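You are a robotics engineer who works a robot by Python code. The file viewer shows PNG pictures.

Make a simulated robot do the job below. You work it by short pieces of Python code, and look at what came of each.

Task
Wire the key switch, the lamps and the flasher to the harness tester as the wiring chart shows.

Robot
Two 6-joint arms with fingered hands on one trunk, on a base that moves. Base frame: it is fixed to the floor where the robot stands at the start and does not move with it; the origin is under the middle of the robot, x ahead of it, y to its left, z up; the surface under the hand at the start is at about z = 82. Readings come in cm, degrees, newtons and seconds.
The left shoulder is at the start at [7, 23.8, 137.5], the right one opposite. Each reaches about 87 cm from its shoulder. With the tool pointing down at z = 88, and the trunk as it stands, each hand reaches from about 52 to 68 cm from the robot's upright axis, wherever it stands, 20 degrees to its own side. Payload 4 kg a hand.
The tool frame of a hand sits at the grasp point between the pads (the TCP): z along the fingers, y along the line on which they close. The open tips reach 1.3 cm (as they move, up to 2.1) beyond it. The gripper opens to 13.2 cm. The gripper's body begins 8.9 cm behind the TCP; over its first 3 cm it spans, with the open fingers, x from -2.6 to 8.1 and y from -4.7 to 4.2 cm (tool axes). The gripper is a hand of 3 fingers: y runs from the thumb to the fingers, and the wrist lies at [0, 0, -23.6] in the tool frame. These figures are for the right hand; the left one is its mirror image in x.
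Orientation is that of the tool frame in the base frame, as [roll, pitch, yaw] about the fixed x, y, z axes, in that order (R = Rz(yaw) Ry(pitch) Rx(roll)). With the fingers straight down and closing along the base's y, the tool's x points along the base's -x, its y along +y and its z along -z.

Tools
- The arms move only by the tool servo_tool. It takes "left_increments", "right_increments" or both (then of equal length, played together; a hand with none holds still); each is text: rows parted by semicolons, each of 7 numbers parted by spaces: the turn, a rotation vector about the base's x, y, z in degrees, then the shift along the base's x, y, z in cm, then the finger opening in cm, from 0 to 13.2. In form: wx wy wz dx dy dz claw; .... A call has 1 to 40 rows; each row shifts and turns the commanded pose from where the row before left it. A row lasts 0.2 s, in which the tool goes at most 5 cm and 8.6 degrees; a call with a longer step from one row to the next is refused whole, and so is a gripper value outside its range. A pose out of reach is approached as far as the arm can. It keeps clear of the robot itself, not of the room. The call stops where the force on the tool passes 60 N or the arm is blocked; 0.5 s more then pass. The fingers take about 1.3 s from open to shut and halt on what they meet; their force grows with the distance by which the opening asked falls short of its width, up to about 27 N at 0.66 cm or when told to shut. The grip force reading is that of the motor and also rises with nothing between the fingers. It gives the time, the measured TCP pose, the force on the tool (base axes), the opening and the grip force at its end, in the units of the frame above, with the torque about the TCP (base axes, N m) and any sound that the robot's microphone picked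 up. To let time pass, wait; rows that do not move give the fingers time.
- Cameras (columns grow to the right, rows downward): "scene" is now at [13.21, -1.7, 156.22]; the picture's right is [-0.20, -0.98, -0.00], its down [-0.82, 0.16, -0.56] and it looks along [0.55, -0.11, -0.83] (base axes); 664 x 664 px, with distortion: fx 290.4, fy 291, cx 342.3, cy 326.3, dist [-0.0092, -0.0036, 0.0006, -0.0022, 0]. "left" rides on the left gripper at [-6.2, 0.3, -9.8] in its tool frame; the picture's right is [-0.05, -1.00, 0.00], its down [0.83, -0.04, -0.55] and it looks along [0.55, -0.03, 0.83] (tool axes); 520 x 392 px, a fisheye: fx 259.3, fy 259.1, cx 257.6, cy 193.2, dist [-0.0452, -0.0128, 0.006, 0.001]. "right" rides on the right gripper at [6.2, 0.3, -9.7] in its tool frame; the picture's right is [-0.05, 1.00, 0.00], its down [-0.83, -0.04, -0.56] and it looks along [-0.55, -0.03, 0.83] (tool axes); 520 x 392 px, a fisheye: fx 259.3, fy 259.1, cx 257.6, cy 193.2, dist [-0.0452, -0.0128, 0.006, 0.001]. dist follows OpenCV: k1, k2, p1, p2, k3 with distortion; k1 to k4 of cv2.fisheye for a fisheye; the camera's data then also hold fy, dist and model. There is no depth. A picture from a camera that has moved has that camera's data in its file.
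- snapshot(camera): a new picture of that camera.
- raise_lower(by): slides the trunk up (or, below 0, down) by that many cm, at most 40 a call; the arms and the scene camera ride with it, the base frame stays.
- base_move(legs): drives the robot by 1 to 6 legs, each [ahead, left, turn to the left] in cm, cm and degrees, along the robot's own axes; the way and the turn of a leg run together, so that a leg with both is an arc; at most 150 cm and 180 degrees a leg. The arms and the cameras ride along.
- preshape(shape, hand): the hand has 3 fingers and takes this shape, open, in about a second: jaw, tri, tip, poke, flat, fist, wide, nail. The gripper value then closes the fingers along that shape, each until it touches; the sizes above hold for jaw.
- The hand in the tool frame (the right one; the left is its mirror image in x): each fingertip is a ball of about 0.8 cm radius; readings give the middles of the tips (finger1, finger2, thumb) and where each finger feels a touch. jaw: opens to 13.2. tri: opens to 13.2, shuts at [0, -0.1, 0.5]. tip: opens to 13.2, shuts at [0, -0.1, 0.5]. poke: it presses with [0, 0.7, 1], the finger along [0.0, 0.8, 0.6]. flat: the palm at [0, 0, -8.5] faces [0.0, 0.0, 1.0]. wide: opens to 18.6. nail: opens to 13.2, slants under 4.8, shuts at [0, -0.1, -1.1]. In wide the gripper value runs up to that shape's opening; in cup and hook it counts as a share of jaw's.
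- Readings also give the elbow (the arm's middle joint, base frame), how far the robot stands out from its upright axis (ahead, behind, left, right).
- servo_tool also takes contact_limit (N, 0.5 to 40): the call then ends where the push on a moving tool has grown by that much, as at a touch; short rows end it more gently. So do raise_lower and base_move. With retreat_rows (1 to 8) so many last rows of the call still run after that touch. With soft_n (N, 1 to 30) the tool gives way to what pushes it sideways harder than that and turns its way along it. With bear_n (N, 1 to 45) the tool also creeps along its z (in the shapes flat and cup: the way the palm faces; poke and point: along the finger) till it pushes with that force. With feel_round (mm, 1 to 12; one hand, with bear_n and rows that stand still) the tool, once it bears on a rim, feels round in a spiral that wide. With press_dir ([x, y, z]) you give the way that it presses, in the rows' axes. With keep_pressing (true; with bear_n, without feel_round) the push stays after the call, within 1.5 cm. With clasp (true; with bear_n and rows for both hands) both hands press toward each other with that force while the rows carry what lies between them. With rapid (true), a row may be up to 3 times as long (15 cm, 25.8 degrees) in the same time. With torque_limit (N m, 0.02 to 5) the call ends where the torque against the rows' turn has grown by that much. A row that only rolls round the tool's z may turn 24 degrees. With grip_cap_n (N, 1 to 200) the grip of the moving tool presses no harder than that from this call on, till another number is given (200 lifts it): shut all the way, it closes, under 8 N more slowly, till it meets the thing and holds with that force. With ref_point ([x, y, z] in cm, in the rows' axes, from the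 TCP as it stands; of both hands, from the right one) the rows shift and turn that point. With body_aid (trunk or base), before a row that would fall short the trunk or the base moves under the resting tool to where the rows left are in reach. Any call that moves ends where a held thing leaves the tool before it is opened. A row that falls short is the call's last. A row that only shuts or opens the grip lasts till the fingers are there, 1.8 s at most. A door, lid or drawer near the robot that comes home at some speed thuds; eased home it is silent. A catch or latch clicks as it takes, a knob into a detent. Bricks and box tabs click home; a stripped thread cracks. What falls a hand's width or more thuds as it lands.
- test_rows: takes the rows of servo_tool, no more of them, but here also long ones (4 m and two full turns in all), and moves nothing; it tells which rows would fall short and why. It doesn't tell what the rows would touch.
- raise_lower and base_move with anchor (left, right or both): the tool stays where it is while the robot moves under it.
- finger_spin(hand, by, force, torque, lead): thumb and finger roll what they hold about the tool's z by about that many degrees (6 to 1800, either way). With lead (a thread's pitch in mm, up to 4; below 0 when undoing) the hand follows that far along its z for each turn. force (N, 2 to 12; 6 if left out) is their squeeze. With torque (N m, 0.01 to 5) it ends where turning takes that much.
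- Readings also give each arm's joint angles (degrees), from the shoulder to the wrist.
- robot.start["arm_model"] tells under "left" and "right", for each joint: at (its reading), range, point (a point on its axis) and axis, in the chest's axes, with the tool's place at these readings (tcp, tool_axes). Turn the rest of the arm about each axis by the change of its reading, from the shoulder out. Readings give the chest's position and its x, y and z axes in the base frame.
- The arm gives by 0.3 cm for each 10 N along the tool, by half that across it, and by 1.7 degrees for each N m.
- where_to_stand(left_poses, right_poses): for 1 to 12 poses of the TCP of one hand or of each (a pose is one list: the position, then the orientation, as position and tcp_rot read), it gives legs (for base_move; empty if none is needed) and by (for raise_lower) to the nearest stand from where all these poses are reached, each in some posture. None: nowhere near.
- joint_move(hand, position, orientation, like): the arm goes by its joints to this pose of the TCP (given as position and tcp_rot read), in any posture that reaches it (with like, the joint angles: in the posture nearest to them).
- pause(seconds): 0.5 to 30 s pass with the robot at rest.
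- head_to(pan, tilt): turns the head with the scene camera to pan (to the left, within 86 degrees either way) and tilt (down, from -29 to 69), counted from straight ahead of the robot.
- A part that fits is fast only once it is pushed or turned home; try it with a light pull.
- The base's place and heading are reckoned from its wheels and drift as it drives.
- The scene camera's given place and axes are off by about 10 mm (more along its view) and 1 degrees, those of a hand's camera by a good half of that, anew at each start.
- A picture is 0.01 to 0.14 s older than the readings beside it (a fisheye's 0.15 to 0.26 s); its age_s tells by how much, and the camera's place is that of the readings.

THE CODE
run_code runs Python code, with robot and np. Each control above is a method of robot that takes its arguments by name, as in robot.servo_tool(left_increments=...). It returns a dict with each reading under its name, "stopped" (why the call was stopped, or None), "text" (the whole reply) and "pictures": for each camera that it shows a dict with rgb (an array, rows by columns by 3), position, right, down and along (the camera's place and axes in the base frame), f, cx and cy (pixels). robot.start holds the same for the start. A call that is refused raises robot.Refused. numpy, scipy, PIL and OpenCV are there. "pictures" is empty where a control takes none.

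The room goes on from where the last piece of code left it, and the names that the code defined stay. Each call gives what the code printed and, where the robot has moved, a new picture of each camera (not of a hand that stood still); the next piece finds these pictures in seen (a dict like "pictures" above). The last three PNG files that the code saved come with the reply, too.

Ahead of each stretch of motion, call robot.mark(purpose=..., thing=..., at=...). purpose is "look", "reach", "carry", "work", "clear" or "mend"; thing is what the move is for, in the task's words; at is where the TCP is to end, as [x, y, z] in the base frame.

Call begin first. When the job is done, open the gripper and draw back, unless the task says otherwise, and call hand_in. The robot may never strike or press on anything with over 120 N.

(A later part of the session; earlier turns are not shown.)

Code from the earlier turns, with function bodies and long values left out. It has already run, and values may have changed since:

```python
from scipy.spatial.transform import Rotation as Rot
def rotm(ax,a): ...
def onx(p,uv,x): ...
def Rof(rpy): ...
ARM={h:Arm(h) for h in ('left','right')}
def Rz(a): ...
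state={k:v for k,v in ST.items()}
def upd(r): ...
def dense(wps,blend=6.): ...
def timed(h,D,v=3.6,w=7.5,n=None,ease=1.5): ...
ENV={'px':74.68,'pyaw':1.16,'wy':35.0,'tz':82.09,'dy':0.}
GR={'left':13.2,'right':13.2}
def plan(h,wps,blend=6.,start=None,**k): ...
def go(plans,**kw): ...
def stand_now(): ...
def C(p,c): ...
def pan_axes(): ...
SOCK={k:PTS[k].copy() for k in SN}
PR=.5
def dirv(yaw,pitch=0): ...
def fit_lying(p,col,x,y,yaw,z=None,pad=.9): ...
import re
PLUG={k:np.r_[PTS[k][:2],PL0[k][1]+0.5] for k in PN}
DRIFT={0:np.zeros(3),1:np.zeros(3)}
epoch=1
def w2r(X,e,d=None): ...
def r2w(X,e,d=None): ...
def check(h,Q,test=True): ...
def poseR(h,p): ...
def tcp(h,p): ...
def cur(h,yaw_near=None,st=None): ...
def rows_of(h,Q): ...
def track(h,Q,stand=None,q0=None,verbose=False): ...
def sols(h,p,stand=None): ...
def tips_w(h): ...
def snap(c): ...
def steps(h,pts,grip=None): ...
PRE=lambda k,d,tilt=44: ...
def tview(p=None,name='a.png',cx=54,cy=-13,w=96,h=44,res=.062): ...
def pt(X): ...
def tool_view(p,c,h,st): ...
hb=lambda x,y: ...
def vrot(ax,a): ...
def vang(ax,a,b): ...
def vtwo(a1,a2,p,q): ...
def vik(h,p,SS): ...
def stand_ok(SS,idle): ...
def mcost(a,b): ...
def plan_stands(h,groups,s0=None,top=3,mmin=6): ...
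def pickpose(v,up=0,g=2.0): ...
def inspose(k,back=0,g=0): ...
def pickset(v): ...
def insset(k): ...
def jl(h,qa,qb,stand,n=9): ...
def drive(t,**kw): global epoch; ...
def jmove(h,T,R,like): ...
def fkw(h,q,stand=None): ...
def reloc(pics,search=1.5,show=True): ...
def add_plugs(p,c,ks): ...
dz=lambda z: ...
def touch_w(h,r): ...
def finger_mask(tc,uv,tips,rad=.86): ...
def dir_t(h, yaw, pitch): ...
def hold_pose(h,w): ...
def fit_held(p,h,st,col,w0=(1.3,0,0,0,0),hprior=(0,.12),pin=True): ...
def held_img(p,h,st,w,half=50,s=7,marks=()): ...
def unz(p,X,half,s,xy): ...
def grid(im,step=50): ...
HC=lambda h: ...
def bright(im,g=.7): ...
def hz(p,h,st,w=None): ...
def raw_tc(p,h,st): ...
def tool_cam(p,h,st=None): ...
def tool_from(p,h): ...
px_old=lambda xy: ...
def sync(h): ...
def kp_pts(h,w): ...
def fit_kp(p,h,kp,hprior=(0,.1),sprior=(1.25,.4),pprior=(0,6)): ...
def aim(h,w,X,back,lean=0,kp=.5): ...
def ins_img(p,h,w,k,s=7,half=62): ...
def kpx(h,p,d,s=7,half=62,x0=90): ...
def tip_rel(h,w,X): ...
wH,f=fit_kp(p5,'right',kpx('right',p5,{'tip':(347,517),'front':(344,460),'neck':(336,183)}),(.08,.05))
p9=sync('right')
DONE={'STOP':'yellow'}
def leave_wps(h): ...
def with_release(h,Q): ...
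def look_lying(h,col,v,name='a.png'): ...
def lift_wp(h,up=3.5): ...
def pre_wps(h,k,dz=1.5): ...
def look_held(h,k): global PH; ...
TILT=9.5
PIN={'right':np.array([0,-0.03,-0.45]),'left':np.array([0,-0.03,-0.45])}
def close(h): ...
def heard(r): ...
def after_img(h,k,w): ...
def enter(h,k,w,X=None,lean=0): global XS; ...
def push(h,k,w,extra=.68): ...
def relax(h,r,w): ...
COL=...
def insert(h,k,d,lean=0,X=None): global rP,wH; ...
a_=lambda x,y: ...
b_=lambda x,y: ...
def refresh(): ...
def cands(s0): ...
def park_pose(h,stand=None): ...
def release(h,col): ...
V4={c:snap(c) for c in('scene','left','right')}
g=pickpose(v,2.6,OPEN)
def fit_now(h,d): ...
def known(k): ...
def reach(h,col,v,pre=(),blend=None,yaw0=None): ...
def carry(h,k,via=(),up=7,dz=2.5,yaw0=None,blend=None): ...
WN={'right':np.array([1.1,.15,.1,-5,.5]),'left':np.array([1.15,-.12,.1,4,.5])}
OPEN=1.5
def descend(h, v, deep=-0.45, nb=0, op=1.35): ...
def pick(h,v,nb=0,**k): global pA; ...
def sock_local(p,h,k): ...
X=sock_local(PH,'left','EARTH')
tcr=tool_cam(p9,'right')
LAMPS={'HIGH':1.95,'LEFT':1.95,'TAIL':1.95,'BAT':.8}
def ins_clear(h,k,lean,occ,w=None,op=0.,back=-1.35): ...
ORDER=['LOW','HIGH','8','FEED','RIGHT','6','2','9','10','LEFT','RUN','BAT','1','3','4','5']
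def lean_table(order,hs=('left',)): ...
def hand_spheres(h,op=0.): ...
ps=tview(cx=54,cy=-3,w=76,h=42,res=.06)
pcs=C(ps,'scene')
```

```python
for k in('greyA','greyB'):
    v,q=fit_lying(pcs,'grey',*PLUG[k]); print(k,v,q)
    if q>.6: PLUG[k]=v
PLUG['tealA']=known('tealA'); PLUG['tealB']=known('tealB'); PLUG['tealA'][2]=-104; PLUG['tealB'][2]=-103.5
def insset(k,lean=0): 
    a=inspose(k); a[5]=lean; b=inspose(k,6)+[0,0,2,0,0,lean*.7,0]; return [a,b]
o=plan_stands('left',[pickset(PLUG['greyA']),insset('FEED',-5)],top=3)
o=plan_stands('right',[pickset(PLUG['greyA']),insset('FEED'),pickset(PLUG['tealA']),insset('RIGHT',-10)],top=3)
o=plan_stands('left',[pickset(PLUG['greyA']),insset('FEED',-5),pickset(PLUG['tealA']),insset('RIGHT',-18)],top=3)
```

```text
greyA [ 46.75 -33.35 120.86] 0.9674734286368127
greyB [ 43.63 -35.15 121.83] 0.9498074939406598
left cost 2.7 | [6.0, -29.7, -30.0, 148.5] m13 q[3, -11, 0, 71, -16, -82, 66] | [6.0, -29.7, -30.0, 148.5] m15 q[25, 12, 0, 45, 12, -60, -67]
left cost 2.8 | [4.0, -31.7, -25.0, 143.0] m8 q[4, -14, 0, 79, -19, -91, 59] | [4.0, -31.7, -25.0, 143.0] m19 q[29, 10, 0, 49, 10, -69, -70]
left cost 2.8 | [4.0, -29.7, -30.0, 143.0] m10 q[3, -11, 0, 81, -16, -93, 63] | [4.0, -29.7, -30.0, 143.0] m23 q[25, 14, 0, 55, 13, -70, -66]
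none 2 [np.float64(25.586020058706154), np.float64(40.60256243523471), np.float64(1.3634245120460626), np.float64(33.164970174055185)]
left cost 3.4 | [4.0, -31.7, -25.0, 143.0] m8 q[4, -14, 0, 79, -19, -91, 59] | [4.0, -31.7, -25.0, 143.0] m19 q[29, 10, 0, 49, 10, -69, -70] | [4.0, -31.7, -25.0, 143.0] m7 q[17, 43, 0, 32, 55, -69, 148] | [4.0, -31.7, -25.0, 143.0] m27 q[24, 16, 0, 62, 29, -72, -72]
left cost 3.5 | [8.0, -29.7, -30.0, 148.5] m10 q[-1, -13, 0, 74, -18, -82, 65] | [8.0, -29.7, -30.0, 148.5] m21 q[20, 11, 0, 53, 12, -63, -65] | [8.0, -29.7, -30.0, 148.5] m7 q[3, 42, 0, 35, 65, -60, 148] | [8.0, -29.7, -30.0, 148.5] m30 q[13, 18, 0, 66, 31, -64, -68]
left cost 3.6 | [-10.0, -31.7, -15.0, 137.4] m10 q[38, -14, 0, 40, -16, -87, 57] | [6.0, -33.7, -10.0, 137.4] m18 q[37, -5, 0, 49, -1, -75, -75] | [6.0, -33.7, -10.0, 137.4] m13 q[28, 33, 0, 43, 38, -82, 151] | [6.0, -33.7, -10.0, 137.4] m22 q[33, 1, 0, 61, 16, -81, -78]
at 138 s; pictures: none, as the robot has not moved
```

```python
def table(SSx,items,h='left'):
    SSx=np.array(SSx,float); print('ok',stand_ok(SSx,'right' if h=='left' else 'left'))
    for k in items:
        g=pickset(PLUG[k]) if k in PLUG else insset(k,LEAN.get(k,0)); print('%8s'%k,np.min([vik(h,p,SSx)[0] for p in g],0).round())
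LEAN={'LOW':-18,'RIGHT':-18,'HIGH':28,'LEFT':28,'FEED':-6,'BAT':12,'RUN':3}
table([(4,-31.5,-26,140),(4,-31,-28,140),(5,-30,-29,141),(3,-31,-27,137.4),(4,-30,-30,137.4),(5,-31,-27,142)],['greyA','FEED','tealA','tealB','RIGHT','whiteA','whiteB','6','2','LOW','blueB','HIGH','brownA','8','yellowA','4'])
```

```text
ok [ True  True  True  True  True  True]
   greyA [7. 6. 8. 2. 1. 8.]
    FEED [26. 28. 29. 26. 25. 26.]
   tealA [ 6.  4.  2.  3. -0.  5.]
   tealB [  1.   1.  -1.  -1. -99.   1.]
   RIGHT [28. 29. 30. 25. 25. 31.]
  whiteA [ 7.  4.  4.  1. -6.  9.]
  whiteB [  0.  -4.  -3.  -7. -99.   3.]
       6 [31. 33. 34. 33. 37. 32.]
       2 [29. 31. 32. 26. 30. 32.]
     LOW [ -2.   3.   9.   6. -99.  -0.]
   blueB [16. 17. 18. 14. 13. 17.]
    HIGH [ 33.  34.  29.  31. -99.  33.]
  brownA [21. 24. 23. 21. 20. 21.]
       8 [31. 32. 34. 28. 31. 34.]
 yellowA [ 9.  8. 10.  4.  3. 12.]
       4 [17. 19. 20. 14. 17. 20.]
at 138 s; pictures: none, as the robot has not moved
```

```python
def rel_to(p,s_from,s_to):
    # the pose p, held by the arm at stand s_from, as it lies once the robot stands at s_to
    q=np.array(p,float); v=Rz(s_to[2]-s_from[2])@np.r_[q[:2]-np.array(s_from[:2]),0]
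    q[:2]=np.array(s_to[:2])+v[:2]; q[2]+=s_to[3]-s_from[3]; q[3]+=s_to[2]-s_from[2]; return q
def redrift(v,e0): return np.r_[w2r(r2w(np.r_[v[:2],0],e0),epoch)[:2],v[2]+DRIFT[e0][2]-DRIFT[epoch][2]]
def locate(): 
    p=snap('scene'); reloc({'scene':p,'left':snap('left')}); return p
stN=(5,-31,-26.5,142); v=PLUG['greyA']
release('left','green')
hov=rel_to(pickpose(v,12,OPEN)+[0,0,0,-15,-4,0,0],stN,stand_now()); print(hov)
robot.mark(purpose='reach',thing='grey lead',at=tcp('left',pickpose(v)).tolist())
Q=timed('left',dense([np.r_[cur('left'),GR['left']]]+leave_wps('left')+[[57,-5,94,45,8,0,OPEN],hov],[1.5,4,10]),v=3.8); t=track('left',Q); print(t); assert check('left',Q)
r=go({'left':Q}); e0=epoch
drive(stN); ps=locate(); v=redrift(v,e0); sync('left')
g=pickpose(v,2.6,OPEN); Q=plan('left',[g],v=3); assert check('left',Q); r=go({'left':Q})
v=look_lying('left','grey',v)
```

```text
released [[-1.17, 1.74, -1.14], [1.22, 1.72, -1.11], [0.02, -1.87, -1.18]] []
[ 50.21 -24.79  89.84 118.32   5.5    0.     1.5 ]
{'margin': 1.4, 'clear': (0.5, 'palm-/panel'), 'jump': 14, 'q': [-1, -21, 0, 107, -27, -108, 35], 'n': 20}
left {'margin': 1.4, 'clear': (0.5, 'palm-/panel'), 'jump': 14, 'q': [-1, -21, 0, 107, -27, -108, 35], 'n': 20}
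left hand would fall short: row 17, 18, 19, 20 (row 17: the arm would meet the robot's body; short by 1.1 cm and 4.0 degrees; no clear posture reaches the last pose from here; it does with the base -7.1 cm ahead and -7.1 to the left; it does with the tool turned by [-14.0, 4.0, 1.0] degrees about the base axes; with body_aid the robot looks for a place from which the rows are in reach)
left fingertips at the last pose, as now bent (base frame): [[52.0, -25.0, 90.5], [50.9, -22.9, 90.7], [48.4, -25.6, 90.7]]
Traceback (most recent call last):
  File "code77", line 13, in <module>
    Q=timed('left',dense([np.r_[cur('left'),GR['left']]]+leave_wps('left')+[[57,-5,94,45,8,0,OPEN],hov],[1.5,4,10]),v=3.8); t=track('left',Q); print(t); assert check('left',Q)
                                                                                                                                                                ~~~~~^^^^^^^^^^
AssertionError
at 139 s; pictures: scene, left
```

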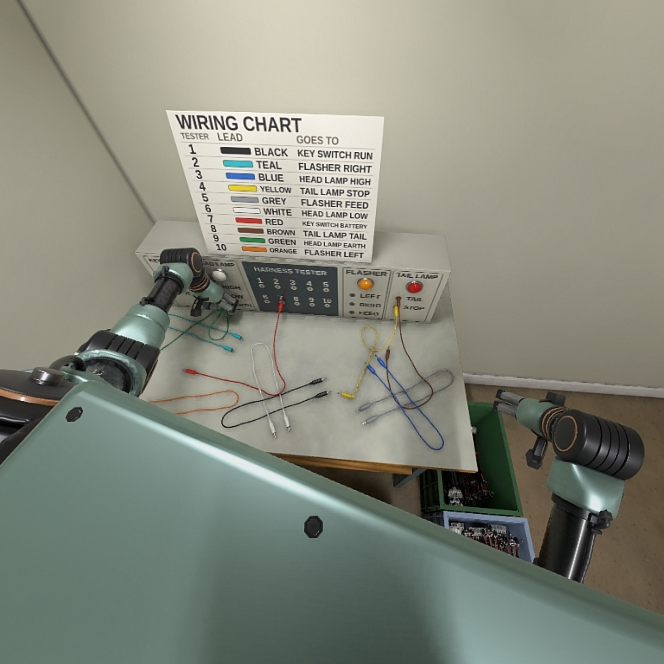

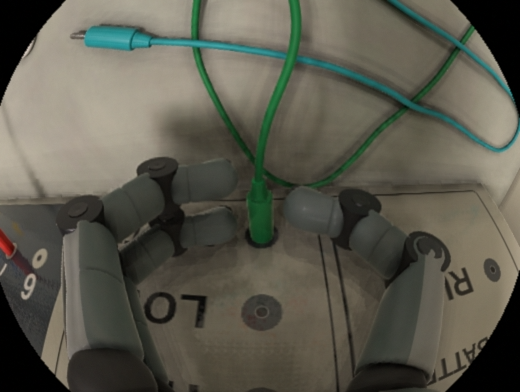

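```python
def test_q(h,qs):
    T0=np.array(state[h+'_position']); R0_=Rof(state[h+'_tcp_rot']); rows=[]
    for q in qs:
        T,R=fkw(h,q); T=T+Rz(stand_now()[2])@[.3,0,-.3]
        rows.append(' '.join('%.3f'%x for x in np.r_[np.degrees(Rot.from_matrix(R@R0_.T).as_rotvec()),T-T0,1.7])); T0,R0_=T,R
    return robot.test_rows(**{h+'_increments':';'.join(rows)})['text'].split('\n')[0]
for q1 in(-20,-10,0,10,20,30):
    q2s=list(range(4,-23,-2)); q4=90-q1*.8
    tx=test_q('left',[np.array([q1,q2,0,q4,q2,-85,-60.]) for q2 in q2s]); m=re.search(r'row (\d+)',tx)
    print(q1,'first short at q2',q2s[int(m.group(1))-1] if m and 'short' in tx else None,tx[tx.find('('):][:70])
```

```text
-20 first short at q2 -12 (row 9: the arm would meet the robot's body; short by 1.0 cm and 1.0 d
-10 first short at q2 -12 (row 9: the arm would meet the robot's body; short by 1.1 cm and 0.0 d
0 first short at q2 -12 (row 9: the arm would meet the robot's body; short by 1.3 cm and 0.0 d
10 first short at q2 -12 (row 9: the arm would meet the robot's body; short by 1.4 cm and 0.0 d
20 first short at q2 -12 (row 9: the arm would meet the robot's body; short by 1.4 cm and 0.0 d
30 first short at q2 -14 (row 10: the arm would meet the robot's body; short by 0.5 cm and 0.0
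at 139 s; pictures: scene
```

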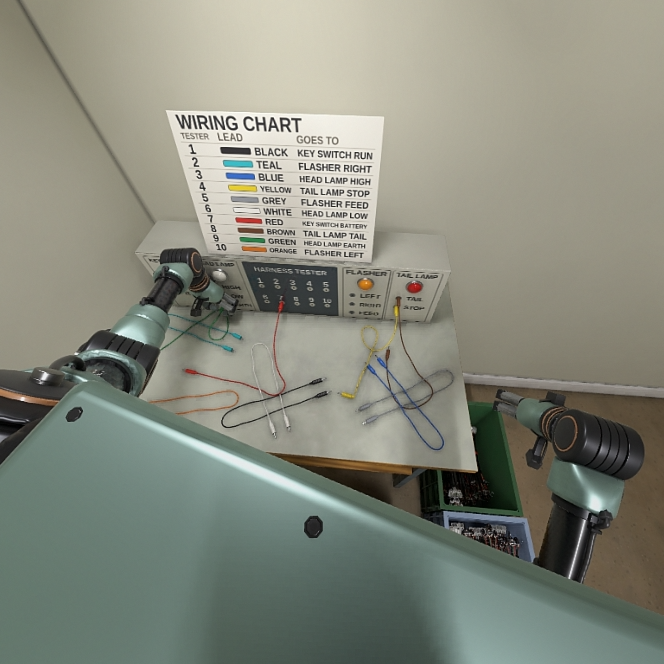

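```python
for h in ARM: ARM[h].rng=ARM[h].rng.copy(); ARM[h].rng[1,0]=-11
def cands(s0):
    g=np.meshgrid(np.arange(-16,19,2.),np.arange(-38,1,2.),np.arange(-45,26,5.),np.unique(np.r_[s0[3],131,143,148.5]),indexing='ij')
    SS=np.stack([a.ravel() for a in g],1); SS[:,1]+=ENV['dy']
    return np.r_[[np.r_[s0[:3],z] for z in np.unique(SS[:,3])],SS]
o=plan_stands('left',[pickset(PLUG['greyA']),insset('FEED',-5),pickset(PLUG['tealA']),insset('RIGHT',-18)],top=3)
o=plan_stands('left',[pickset(PLUG['greyA']),insset('FEED',-5)],top=3)
o=plan_stands('right',[pickset(PLUG['greyA']),insset('FEED')],top=2)
```

```text
left cost 3.5 | [8.0, -27.7, -45.0, 148.5] m12 q[-8, -2, 0, 83, -4, -85, 77] | [8.0, -27.7, -45.0, 148.5] m31 q[4, 26, 0, 67, 26, -63, -53] | [8.0, -27.7, -45.0, 148.5] m12 q[-23, 50, 0, 41, 94, -49, 149] | [8.0, -27.7, -45.0, 148.5] m38 q[-5, 35, 0, 77, 46, -56, -54]
left cost 3.5 | [8.0, -29.7, -45.0, 148.5] m16 q[-10, 0, 0, 86, -2, -85, 76] | [8.0, -29.7, -45.0, 148.5] m31 q[2, 28, 0, 68, 28, -62, -53] | [8.0, -29.7, -45.0, 148.5] m8 q[-20, 49, 0, 34, 96, -51, 142] | [8.0, -29.7, -45.0, 148.5] m38 q[-7, 38, 0, 77, 49, -54, -55]
left cost 3.6 | [10.0, -29.7, -45.0, 148.5] m12 q[-13, -2, 0, 88, -5, -84, 76] | [10.0, -29.7, -45.0, 148.5] m35 q[-2, 28, 0, 73, 27, -62, -51] | [10.0, -29.7, -45.0, 148.5] m11 q[-28, 50, 0, 42, 99, -47, 146] | [10.0, -29.7, -45.0, 148.5] m41 q[-11, 38, 0, 81, 48, -54, -51]
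left cost 3.0 | [4.0, -29.7, -40.0, 148.5] m15 q[-1, -1, 0, 77, -4, -85, 72] | [4.0, -29.7, -40.0, 148.5] m20 q[17, 23, 0, 51, 23, -60, -63]
left cost 3.0 | [8.0, -29.7, -45.0, 148.5] m16 q[-10, 0, 0, 86, -2, -85, 76] | [8.0, -29.7, -45.0, 148.5] m31 q[2, 28, 0, 68, 28, -62, -53]
left cost 3.0 | [6.0, -29.7, -45.0, 148.5] m17 q[-8, 2, 0, 83, 0, -85, 76] | [6.0, -29.7, -45.0, 148.5] m28 q[6, 29, 0, 62, 29, -61, -56]
right cost 2.5 | [10.0, 0.3, 0.0, 137.4] m11 q[-6, 26, 0, 96, 34, -94, 152] | [10.0, 0.3, 0.0, 137.4] m22 q[33, 4, 0, 56, 4, -79, -94]
right cost 2.5 | [16.0, 0.3, -5.0, 137.4] m11 q[-11, 23, 0, 103, 31, -96, 150] | [16.0, 0.3, -5.0, 137.4] m14 q[24, -1, 0, 70, 0, -84, -96]
at 139 s; pictures: none, as the robot has not moved
```

```python
stN=(6,-29.3,-42.5,147.5); table([stN],['greyA','FEED','tealA','RIGHT','blueB','brownA','8','6','2','whiteA','whiteB'])
v=PLUG['greyA']
hov=rel_to(pickpose(v,17,OPEN)+[0,0,0,-25,-7,0,0],stN,stand_now()); print(hov)
Q=timed('left',dense([np.r_[cur('left'),GR['left']]]+leave_wps('left')+[[57,2,92,45,8,0,OPEN],hov],[1.5,4,10]),v=3.8); assert check('left',Q)
r=go({'left':Q}); e0=epoch
r=upd(robot.raise_lower(by=stN[3]-stand_now()[3])); print(r['stopped'])
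drive(stN); r=upd(robot.head_to(pan=46,tilt=58))
ps=locate(); v=redrift(v,e0); sync('left')
g=pickpose(v,2.6,OPEN); Q=plan('left',[g+[0,0,4,0,0,0,0],g],v=3.4); assert check('left',Q); r=go({'left':Q})
v=look_lying('left','grey',v)
```

```text
ok [ True]
   greyA [15.]
    FEED [29.]
   tealA [7.]
   RIGHT [36.]
   blueB [22.]
  brownA [25.]
       8 [35.]
       6 [25.]
       2 [-99.]
  whiteA [-5.]
  whiteB [-8.]
[ 46.86 -15.43  89.34 124.32   2.5    0.     1.5 ]
left {'margin': 4.1, 'clear': (0.5, 'palm-/panel'), 'jump': 13, 'q': [-12, 0, 0, 120, -2, -110, 48], 'n': 21}
t 144.5 stopped None stand [  8.07 -30.9  -14.04 137.3 ]
  left [ 46.64 -15.26  89.53 124.     2.7   -0.1 ] F [-0.3, 0.7, 0.1] T [0.03, 0.02, 0.0] gap 1.74 gf 0.1 q [-12.3, 0.5, 0.0, 121.0, -1.4, -110.6, 47.6]
None
drive None [  6.13 -29.15 -42.56 147.59] [6.36, -29.67, -42.4]
reloc n 17 drift [-0.07  0.68 -0.96] change [-0.13  0.6  -0.65] rms 1.2
left {'margin': 5.4, 'clear': (5.6, 'fin/table'), 'jump': 7, 'q': [-6, -1, 0, 88, -4, -91, 74], 'n': 7}
t 151.4 stopped None stand [  6.12 -29.16 -42.55 147.59]
  left [ 47.42 -34.45  85.01 121.5    9.7    0.  ] F [0.2, -0.2, 0.0] T [0.05, 0.02, -0.02] gap 1.74 gf 0.2 q [-6.2, -1.2, 0.0, 87.9, -3.9, -91.0, 74.3]
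plug [ 46.82 -33.28 121.86] q 0.91 moved [-0.11  0.21  0.35]
at 151 s; pictures: scene, right, left, a.png
```

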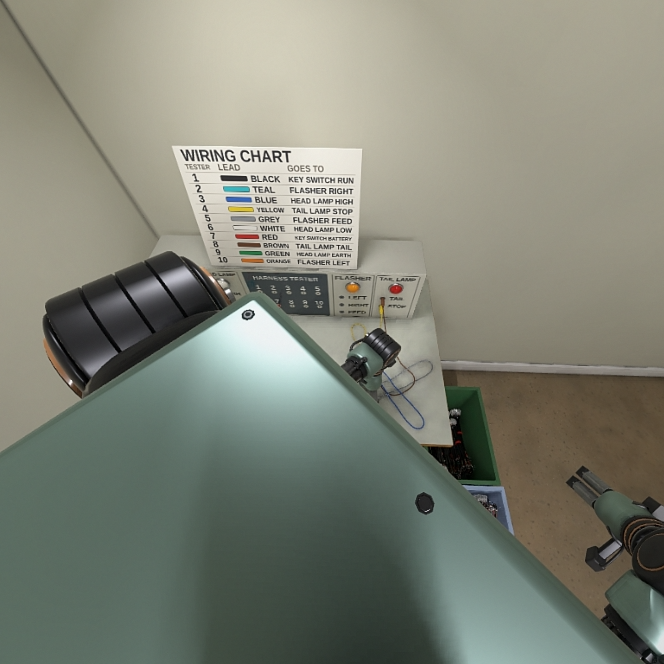

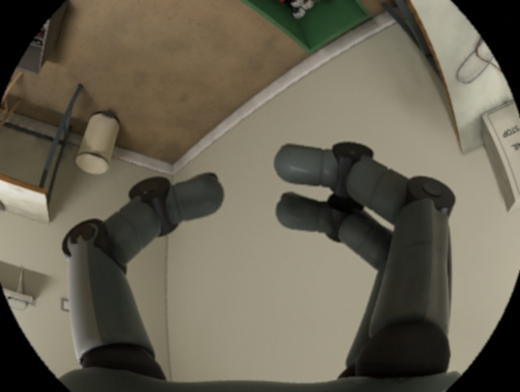

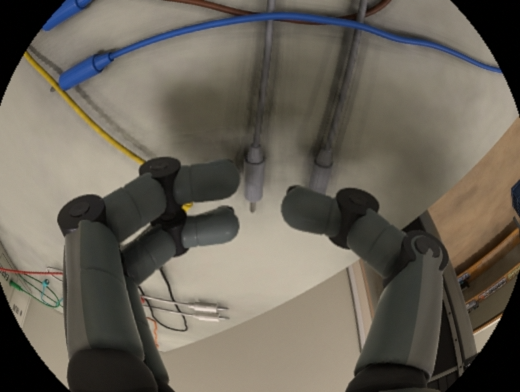

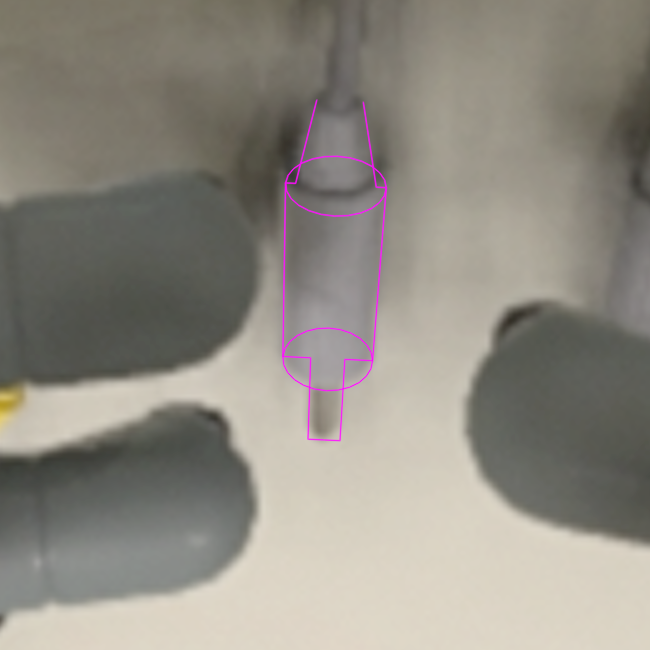

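```python
def pre_wps(h,k,dz=1.5):
    L=LEAN.get(k,0)*(1 if h=='left' else 0); pre=aim(h,WN[h],SOCK[k],1.8,L); return [pre+np.r_[-5*dirv(ENV['pyaw']),0,0,0,0]+[0,0,dz,0,0,-.25*L,0],pre]
def insert(h,k,d,X=None):
    global wH,rP
    lean=LEAN.get(k,0)*(1 if h=='left' else 0)
    wH=fit_now(h,d); ok,r=enter(h,k,wH,X,lean)
    if ok:
        rP=push(h,k,wH); ok=any('snap' in s for s in heard(rP))
        if ok: relax(h,rP,wH); DONE[k]=COL[k]
    after_img(h,k,wH); print('SEATED' if ok else 'NOT SEATED'); return ok
def aim(h,w,X,back,lean=0,kp=.8):
    # lean turns the hand about the plug's own axis
    Rr=Rz(ENV['pyaw'])@rotm([1,0,0],np.radians(lean))@Rz(-w[3])@rotm([0,1,0],np.radians(-(TILT-kp*w[4])))
    y,l,t=Rot.from_matrix(Rr).as_euler('ZXY',degrees=True); p=np.r_[0,0,0,y,-t,l,0]; cen,d=hold_pose(h,w)
    p[:3]=np.array(X)-dirv(ENV['pyaw'])*back-poseR(h,p)@(cen+d*2.55-PIN[h]); return p
pick('left',v,nb=.6)
carry('left','FEED',via=[[59,-13,89.5,50,9.5,0,0]],up=6,dz=3,blend=[4,6,4])
```

```text
t 153.0 stopped None stand [  6.03 -29.05 -42.55 147.52]
  left [ 47.79 -34.18  82.47 121.83   8.91   2.77] F [1.8, 0.4, 13.5] T [-0.28, 0.36, 0.01] gap 1.27 gf 0.1 q [-4.6, 1.5, 0.0, 81.4, 1.8, -86.1, 74.0]
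  off [ 0.16 -0.07  0.    0.19 -0.58  0.77] tips z [82.89 83.21 83.36] touch [[49.61, -34.84, 82.01], None, [44.69, -36.22, 83.05]]
Traceback (most recent call last):
  File "code81", line 17, in <module>
    pick('left',v,nb=.6)
    ~~~~^^^^^^^^^^^^^^^^
  File "code69", line 12, in pick
    e,r=descend(h,v,nb=nb,**k); z=tips_w(h)[:,2]-ENV['tz']; assert z.max()<1.3 and r[h+'_force'][2]<12,'landing'
                                                                   ^^^^^^^^^^^^^^^^^^^^^^^^^^^^^^^^^^^
AssertionError: landing
at 153 s; pictures: scene, left
```

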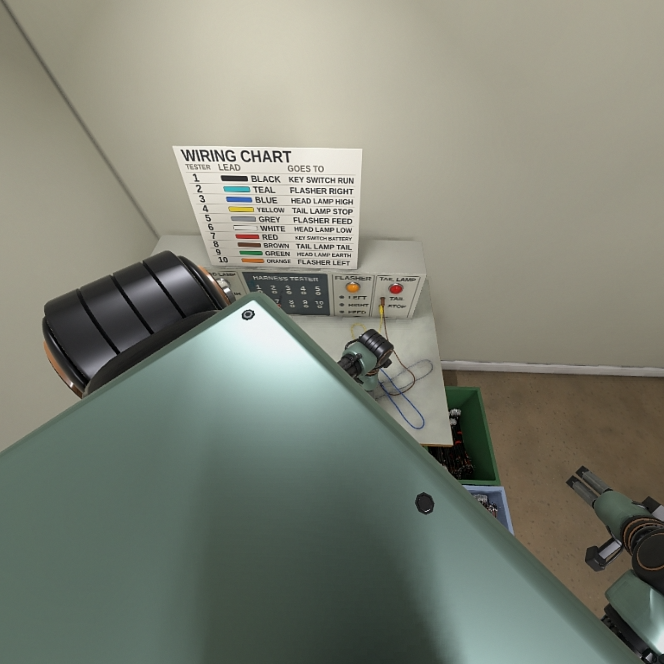

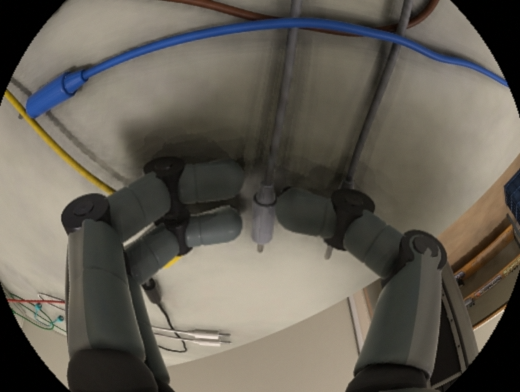

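```python
import inspect
from PIL import Image
p=snap('left'); Image.fromarray(p['rgb']).resize((1040,784),Image.LANCZOS).save('a.png')
```

```text
at 153 s; pictures: a.png
```

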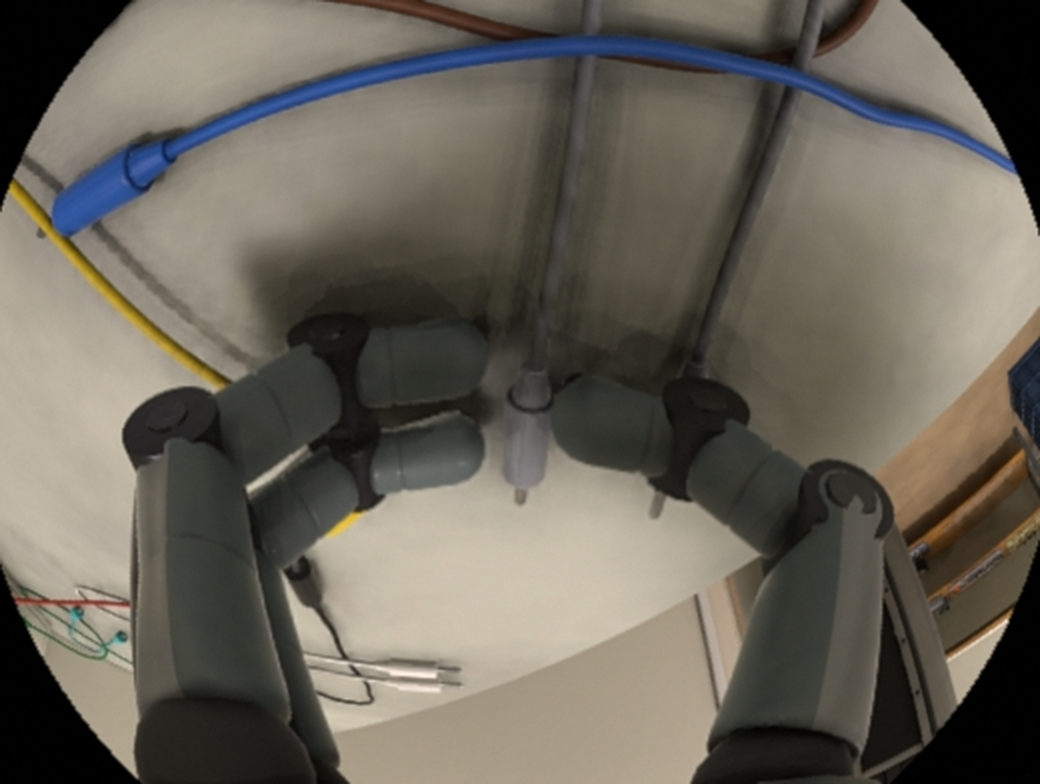

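```python
print(v,cur('left',122),tips_w('left'),state['left_fingertips'],state['left_force'],PR,PIN,WN)
```

```text
[ 46.82 -33.28 121.86] [ 47.58 -34.13  82.49 122.05   8.92   2.87] [[ 49.48 -34.37  82.89]
 [ 48.31 -32.4   83.21]
 [ 46.45 -34.92  83.36]] [[-1.12, 1.43, -1.11], [1.19, 1.47, -1.07], [0.05, -1.45, -1.26]] [1.8, 0.4, 13.5] 0.5 {'right': array([ 0.  , -0.03, -0.45]), 'left': array([ 0.  , -0.03, -0.45])} {'right': array([ 1.1 ,  0.15,  0.1 , -5.  ,  0.5 ]), 'left': array([ 1.15, -0.12,  0.1 ,  4.  ,  0.5 ])}
at 153 s; pictures: none, as the robot has not moved
```

```python
h='left'
robot.mark(purpose='reach',thing='grey lead',at=tcp(h,pickpose(v)).tolist())
ok=close(h); print(ok,tips_w(h),cur(h,122))
p=snap('left'); Image.fromarray(p['rgb'][110:300,130:400]).resize((1080,760),Image.LANCZOS).save('a.png')
```

```text
closed [[-1.15, 0.71, -1.08], [1.2, 1.04, -0.93], [0.07, -1.06, -1.32]] F [2.3, -0.1, 11.4] gf 8.5 [[48.38, -34.64, 82.66], [47.6, -32.82, 82.53], [44.85, -36.17, 83.01]]
True [[ 48.97 -34.66  82.81]
 [ 48.02 -32.5   83.01]
 [ 46.87 -34.6   83.32]] [ 47.68 -34.02  82.4  122.     8.97   2.65]
at 154 s; pictures: scene, left, a.png
```

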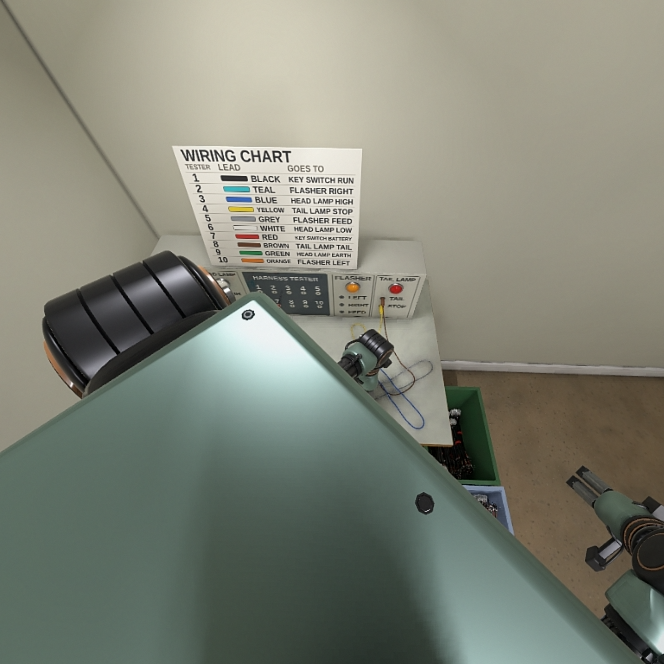

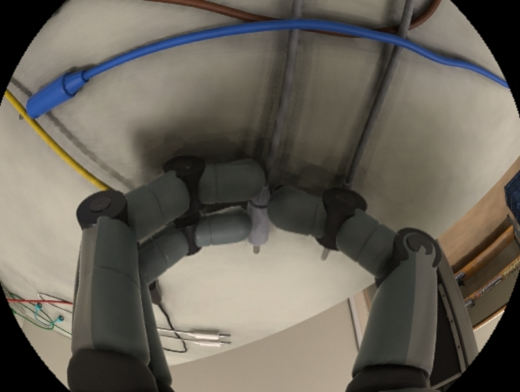

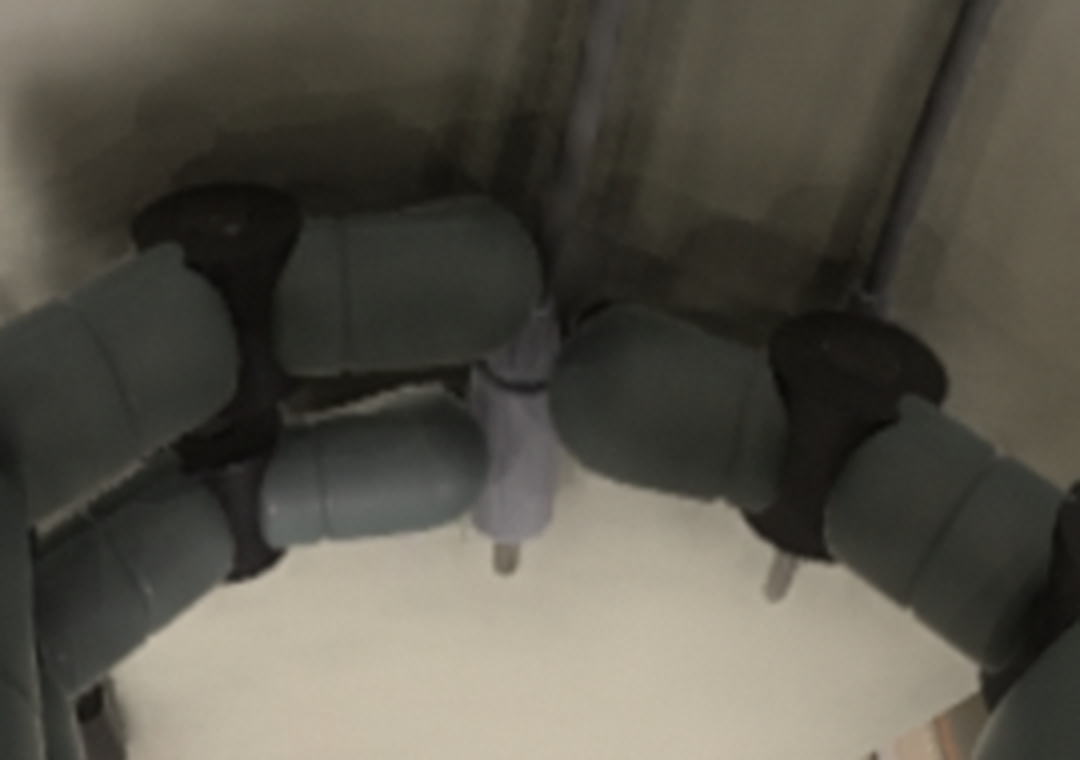

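```python
robot.mark(purpose='carry',thing='grey lead',at=tcp(h,inspose('FEED')).tolist())
c=np.r_[cur(h,122),0]
r=go({h:steps(h,[c+[0,0,z,0,0,0,0] for z in(.3,.8,1.4,2.0)])}); p=sync(h)
print(r['left_fingertips'],r['left_force'],touch_w(h,r),tips_w(h),cur(h,122))
Image.fromarray(p['rgb'][110:300,130:400]).resize((1080,760),Image.LANCZOS).save('a.png')
```

```text
t 155.6 stopped None stand [  6.05 -28.98 -42.55 147.44]
  left [ 47.7  -34.16  83.93 121.95   9.11   2.17] F [-0.7, -0.4, 0.9] T [0.02, 0.0, -0.04] gap 0.21 gf 8.2 q [-5.8, 1.1, 0.0, 85.4, 0.8, -89.0, 74.3]
[[-1.15, 0.71, -1.08], [1.2, 1.04, -0.93], [0.03, -1.06, -1.2]] [-0.7, -0.4, 0.9] [[48.26, -34.65, 84.18], [47.59, -32.91, 84.11], [47.13, -34.07, 84.06]] [[ 48.77 -34.66  84.39]
 [ 47.81 -32.5   84.61]
 [ 46.67 -34.62  84.77]] [ 47.47 -34.02  83.99 121.97   9.27   2.32]
at 156 s; pictures: scene, left, a.png
```

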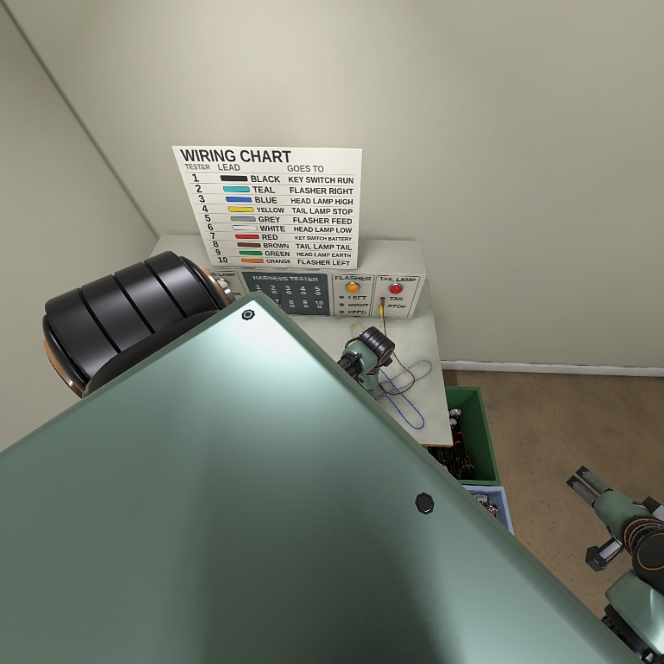

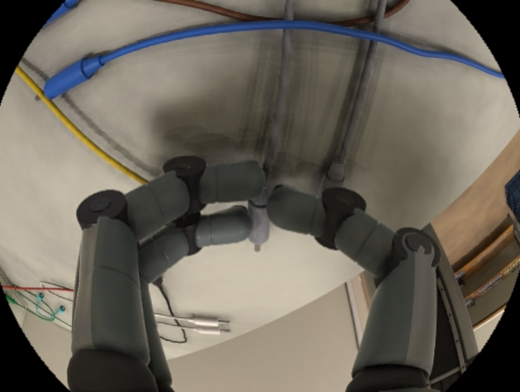

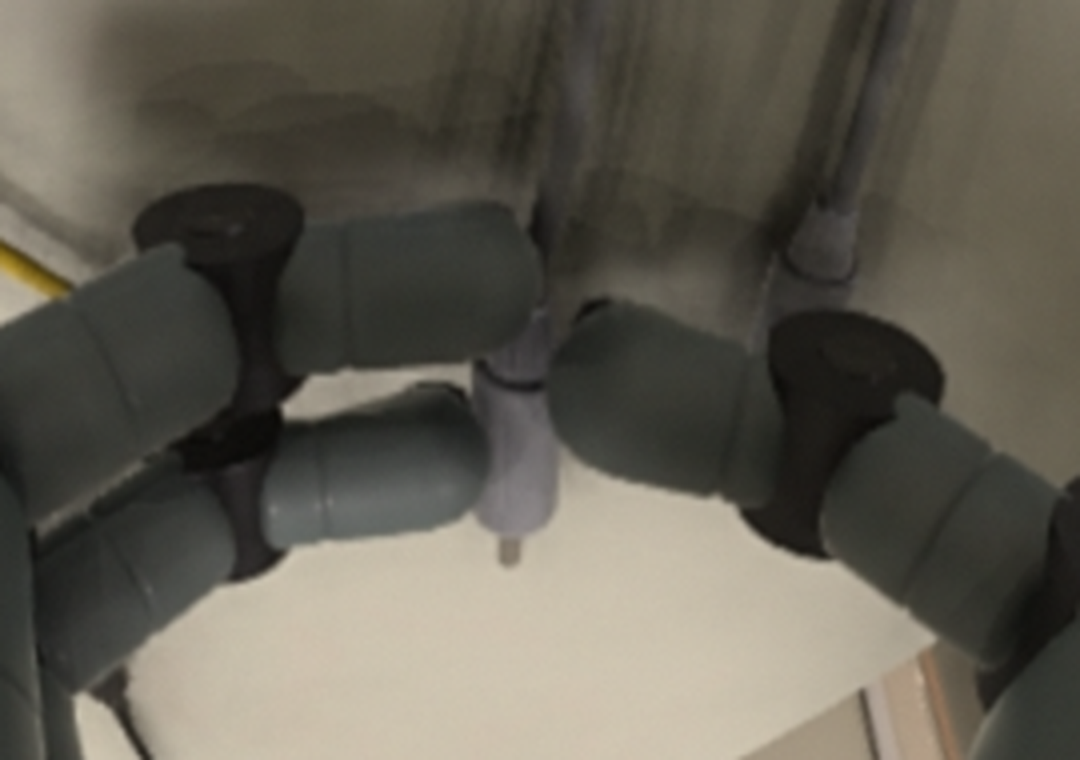

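```python
c=np.r_[cur(h,122),0]
r=go({h:steps(h,[c+[0,0,z,0,0,0,0] for z in(.3,.7,1.0)])},grip_cap_n=16); p=sync(h)
print(r['left_fingertips'],r['left_force'],touch_w(h,r),tips_w(h),cur(h,122))
Image.fromarray(p['rgb'][110:300,130:400]).resize((1080,760),Image.LANCZOS).save('a.png')
```

```text
t 156.8 stopped None stand [  6.05 -28.97 -42.55 147.45]
  left [ 47.81 -34.02  85.08 121.94   9.01   2.17] F [0.6, 0.4, -0.4] T [-0.04, 0.01, -0.02] gap 0.14 gf 11.6 q [-6.3, 1.2, 0.0, 88.1, 0.9, -91.1, 74.3]
[[-1.23, 0.56, -1.08], [1.2, 1.04, -0.93], [0.03, -1.06, -1.2]] [0.6, 0.4, -0.4] [[48.37, -34.65, 85.24], [47.72, -32.83, 85.15], [47.19, -33.97, 85.13]] [[ 48.64 -34.8   85.58]
 [ 47.77 -32.49  85.8 ]
 [ 46.63 -34.61  85.97]] [ 47.43 -34.01  85.18 122.05   9.22   2.28]
at 157 s; pictures: scene, left, a.png
```

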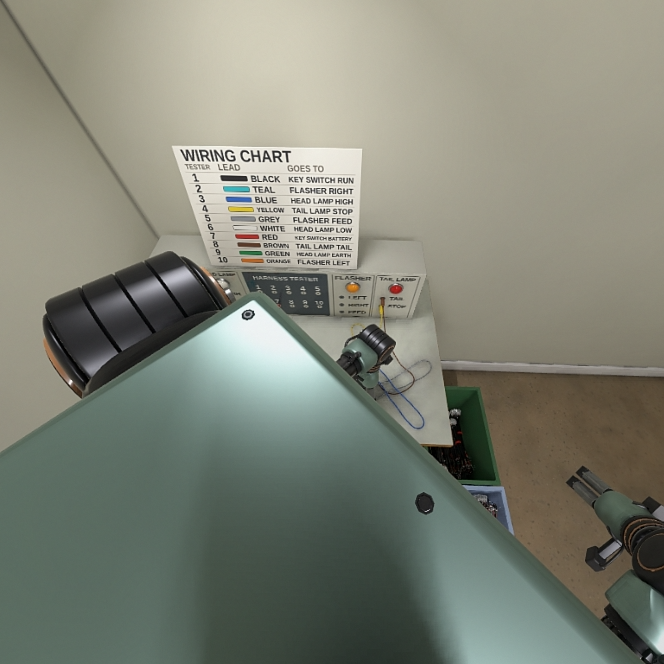

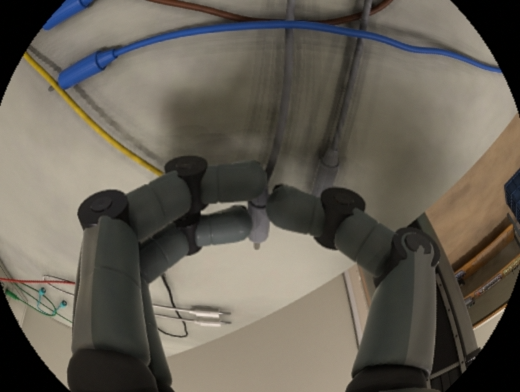

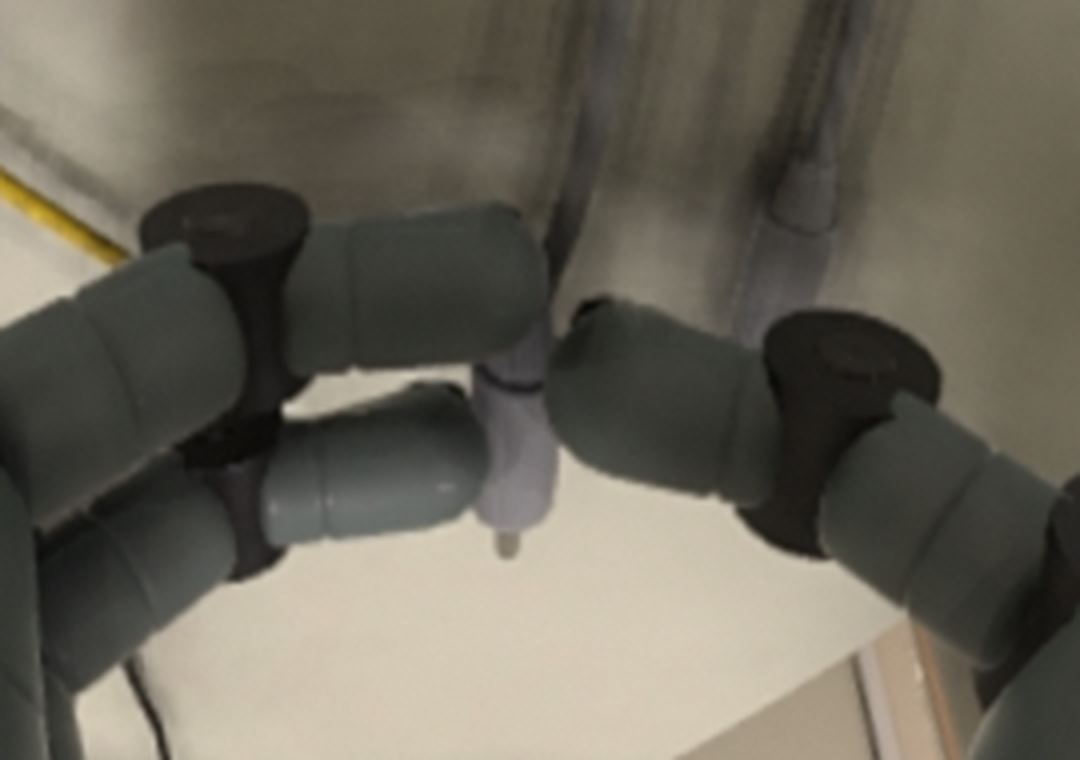

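```python
PH=sync(h)
Image.fromarray(np.hstack([ins_img(PH,h,None,None)[:800,140:730] if False else ins_img(PH,h,None,'FEED')[:800,140:730],ins_img(PH,h,WN[h],'FEED')[:800,140:730]])).save('a.png')
```

```text
at 160 s; pictures: a.png
```

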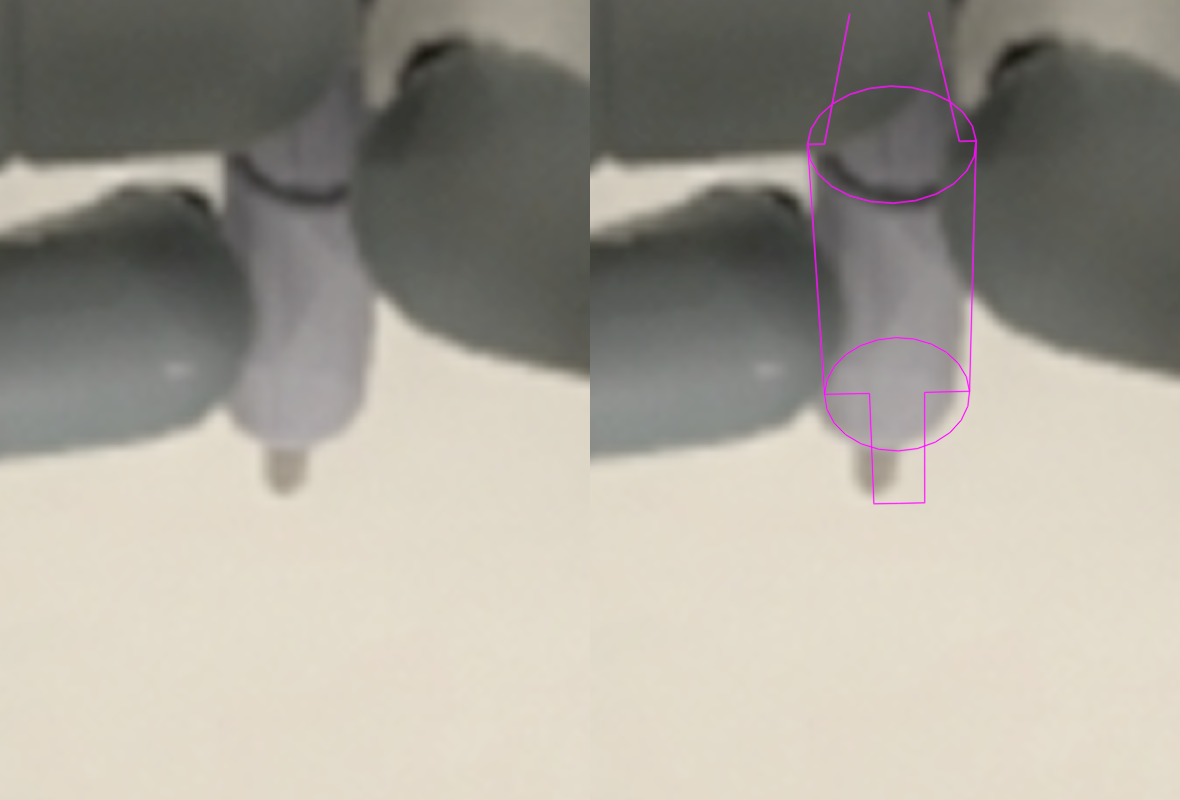

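```python
print(fit_now(h,{'tip':(285,495),'front':(289,447),'neck':(305,197)}))
carry('left','FEED',via=[[59,-13,89.5,50,9.5,0,0]],up=3.5,dz=3,blend=[3,6,4],yaw0=122)
```

```text
hold [ 1.33 -0.1   0.1   0.92 -3.81] res [-0.11 -0.35  0.14  0.59 -0.08 -0.29 -0.08  0.13 -0.64  0.09]
[ 1.33 -0.1   0.1   0.92 -3.81]
left {'margin': 11.8, 'clear': (3.8, 'palm-/panel'), 'jump': 9, 'q': [3, 26, 0, 70, 27, -64, -58], 'n': 21}
t 164.7 stopped None stand [  6.19 -29.01 -42.55 147.63]
  left [ 69.47 -27.01  84.98  -2.07   9.76  -6.21] F [0.7, 0.3, -1.0] T [0.01, 0.02, -0.01] gap 0.06 gf 11.6 q [2.4, 25.9, 0.0, 69.7, 27.1, -62.7, -58.1]
[[-1.23, 0.56, -1.08], [1.2, 1.04, -0.93], [0.03, -1.06, -1.2]] [[-0.75, 0.17, -0.67], [1.08, 0.54, -0.32], [0.38, -0.56, -0.37]] []
at 165 s; pictures: scene, left, a.png
```

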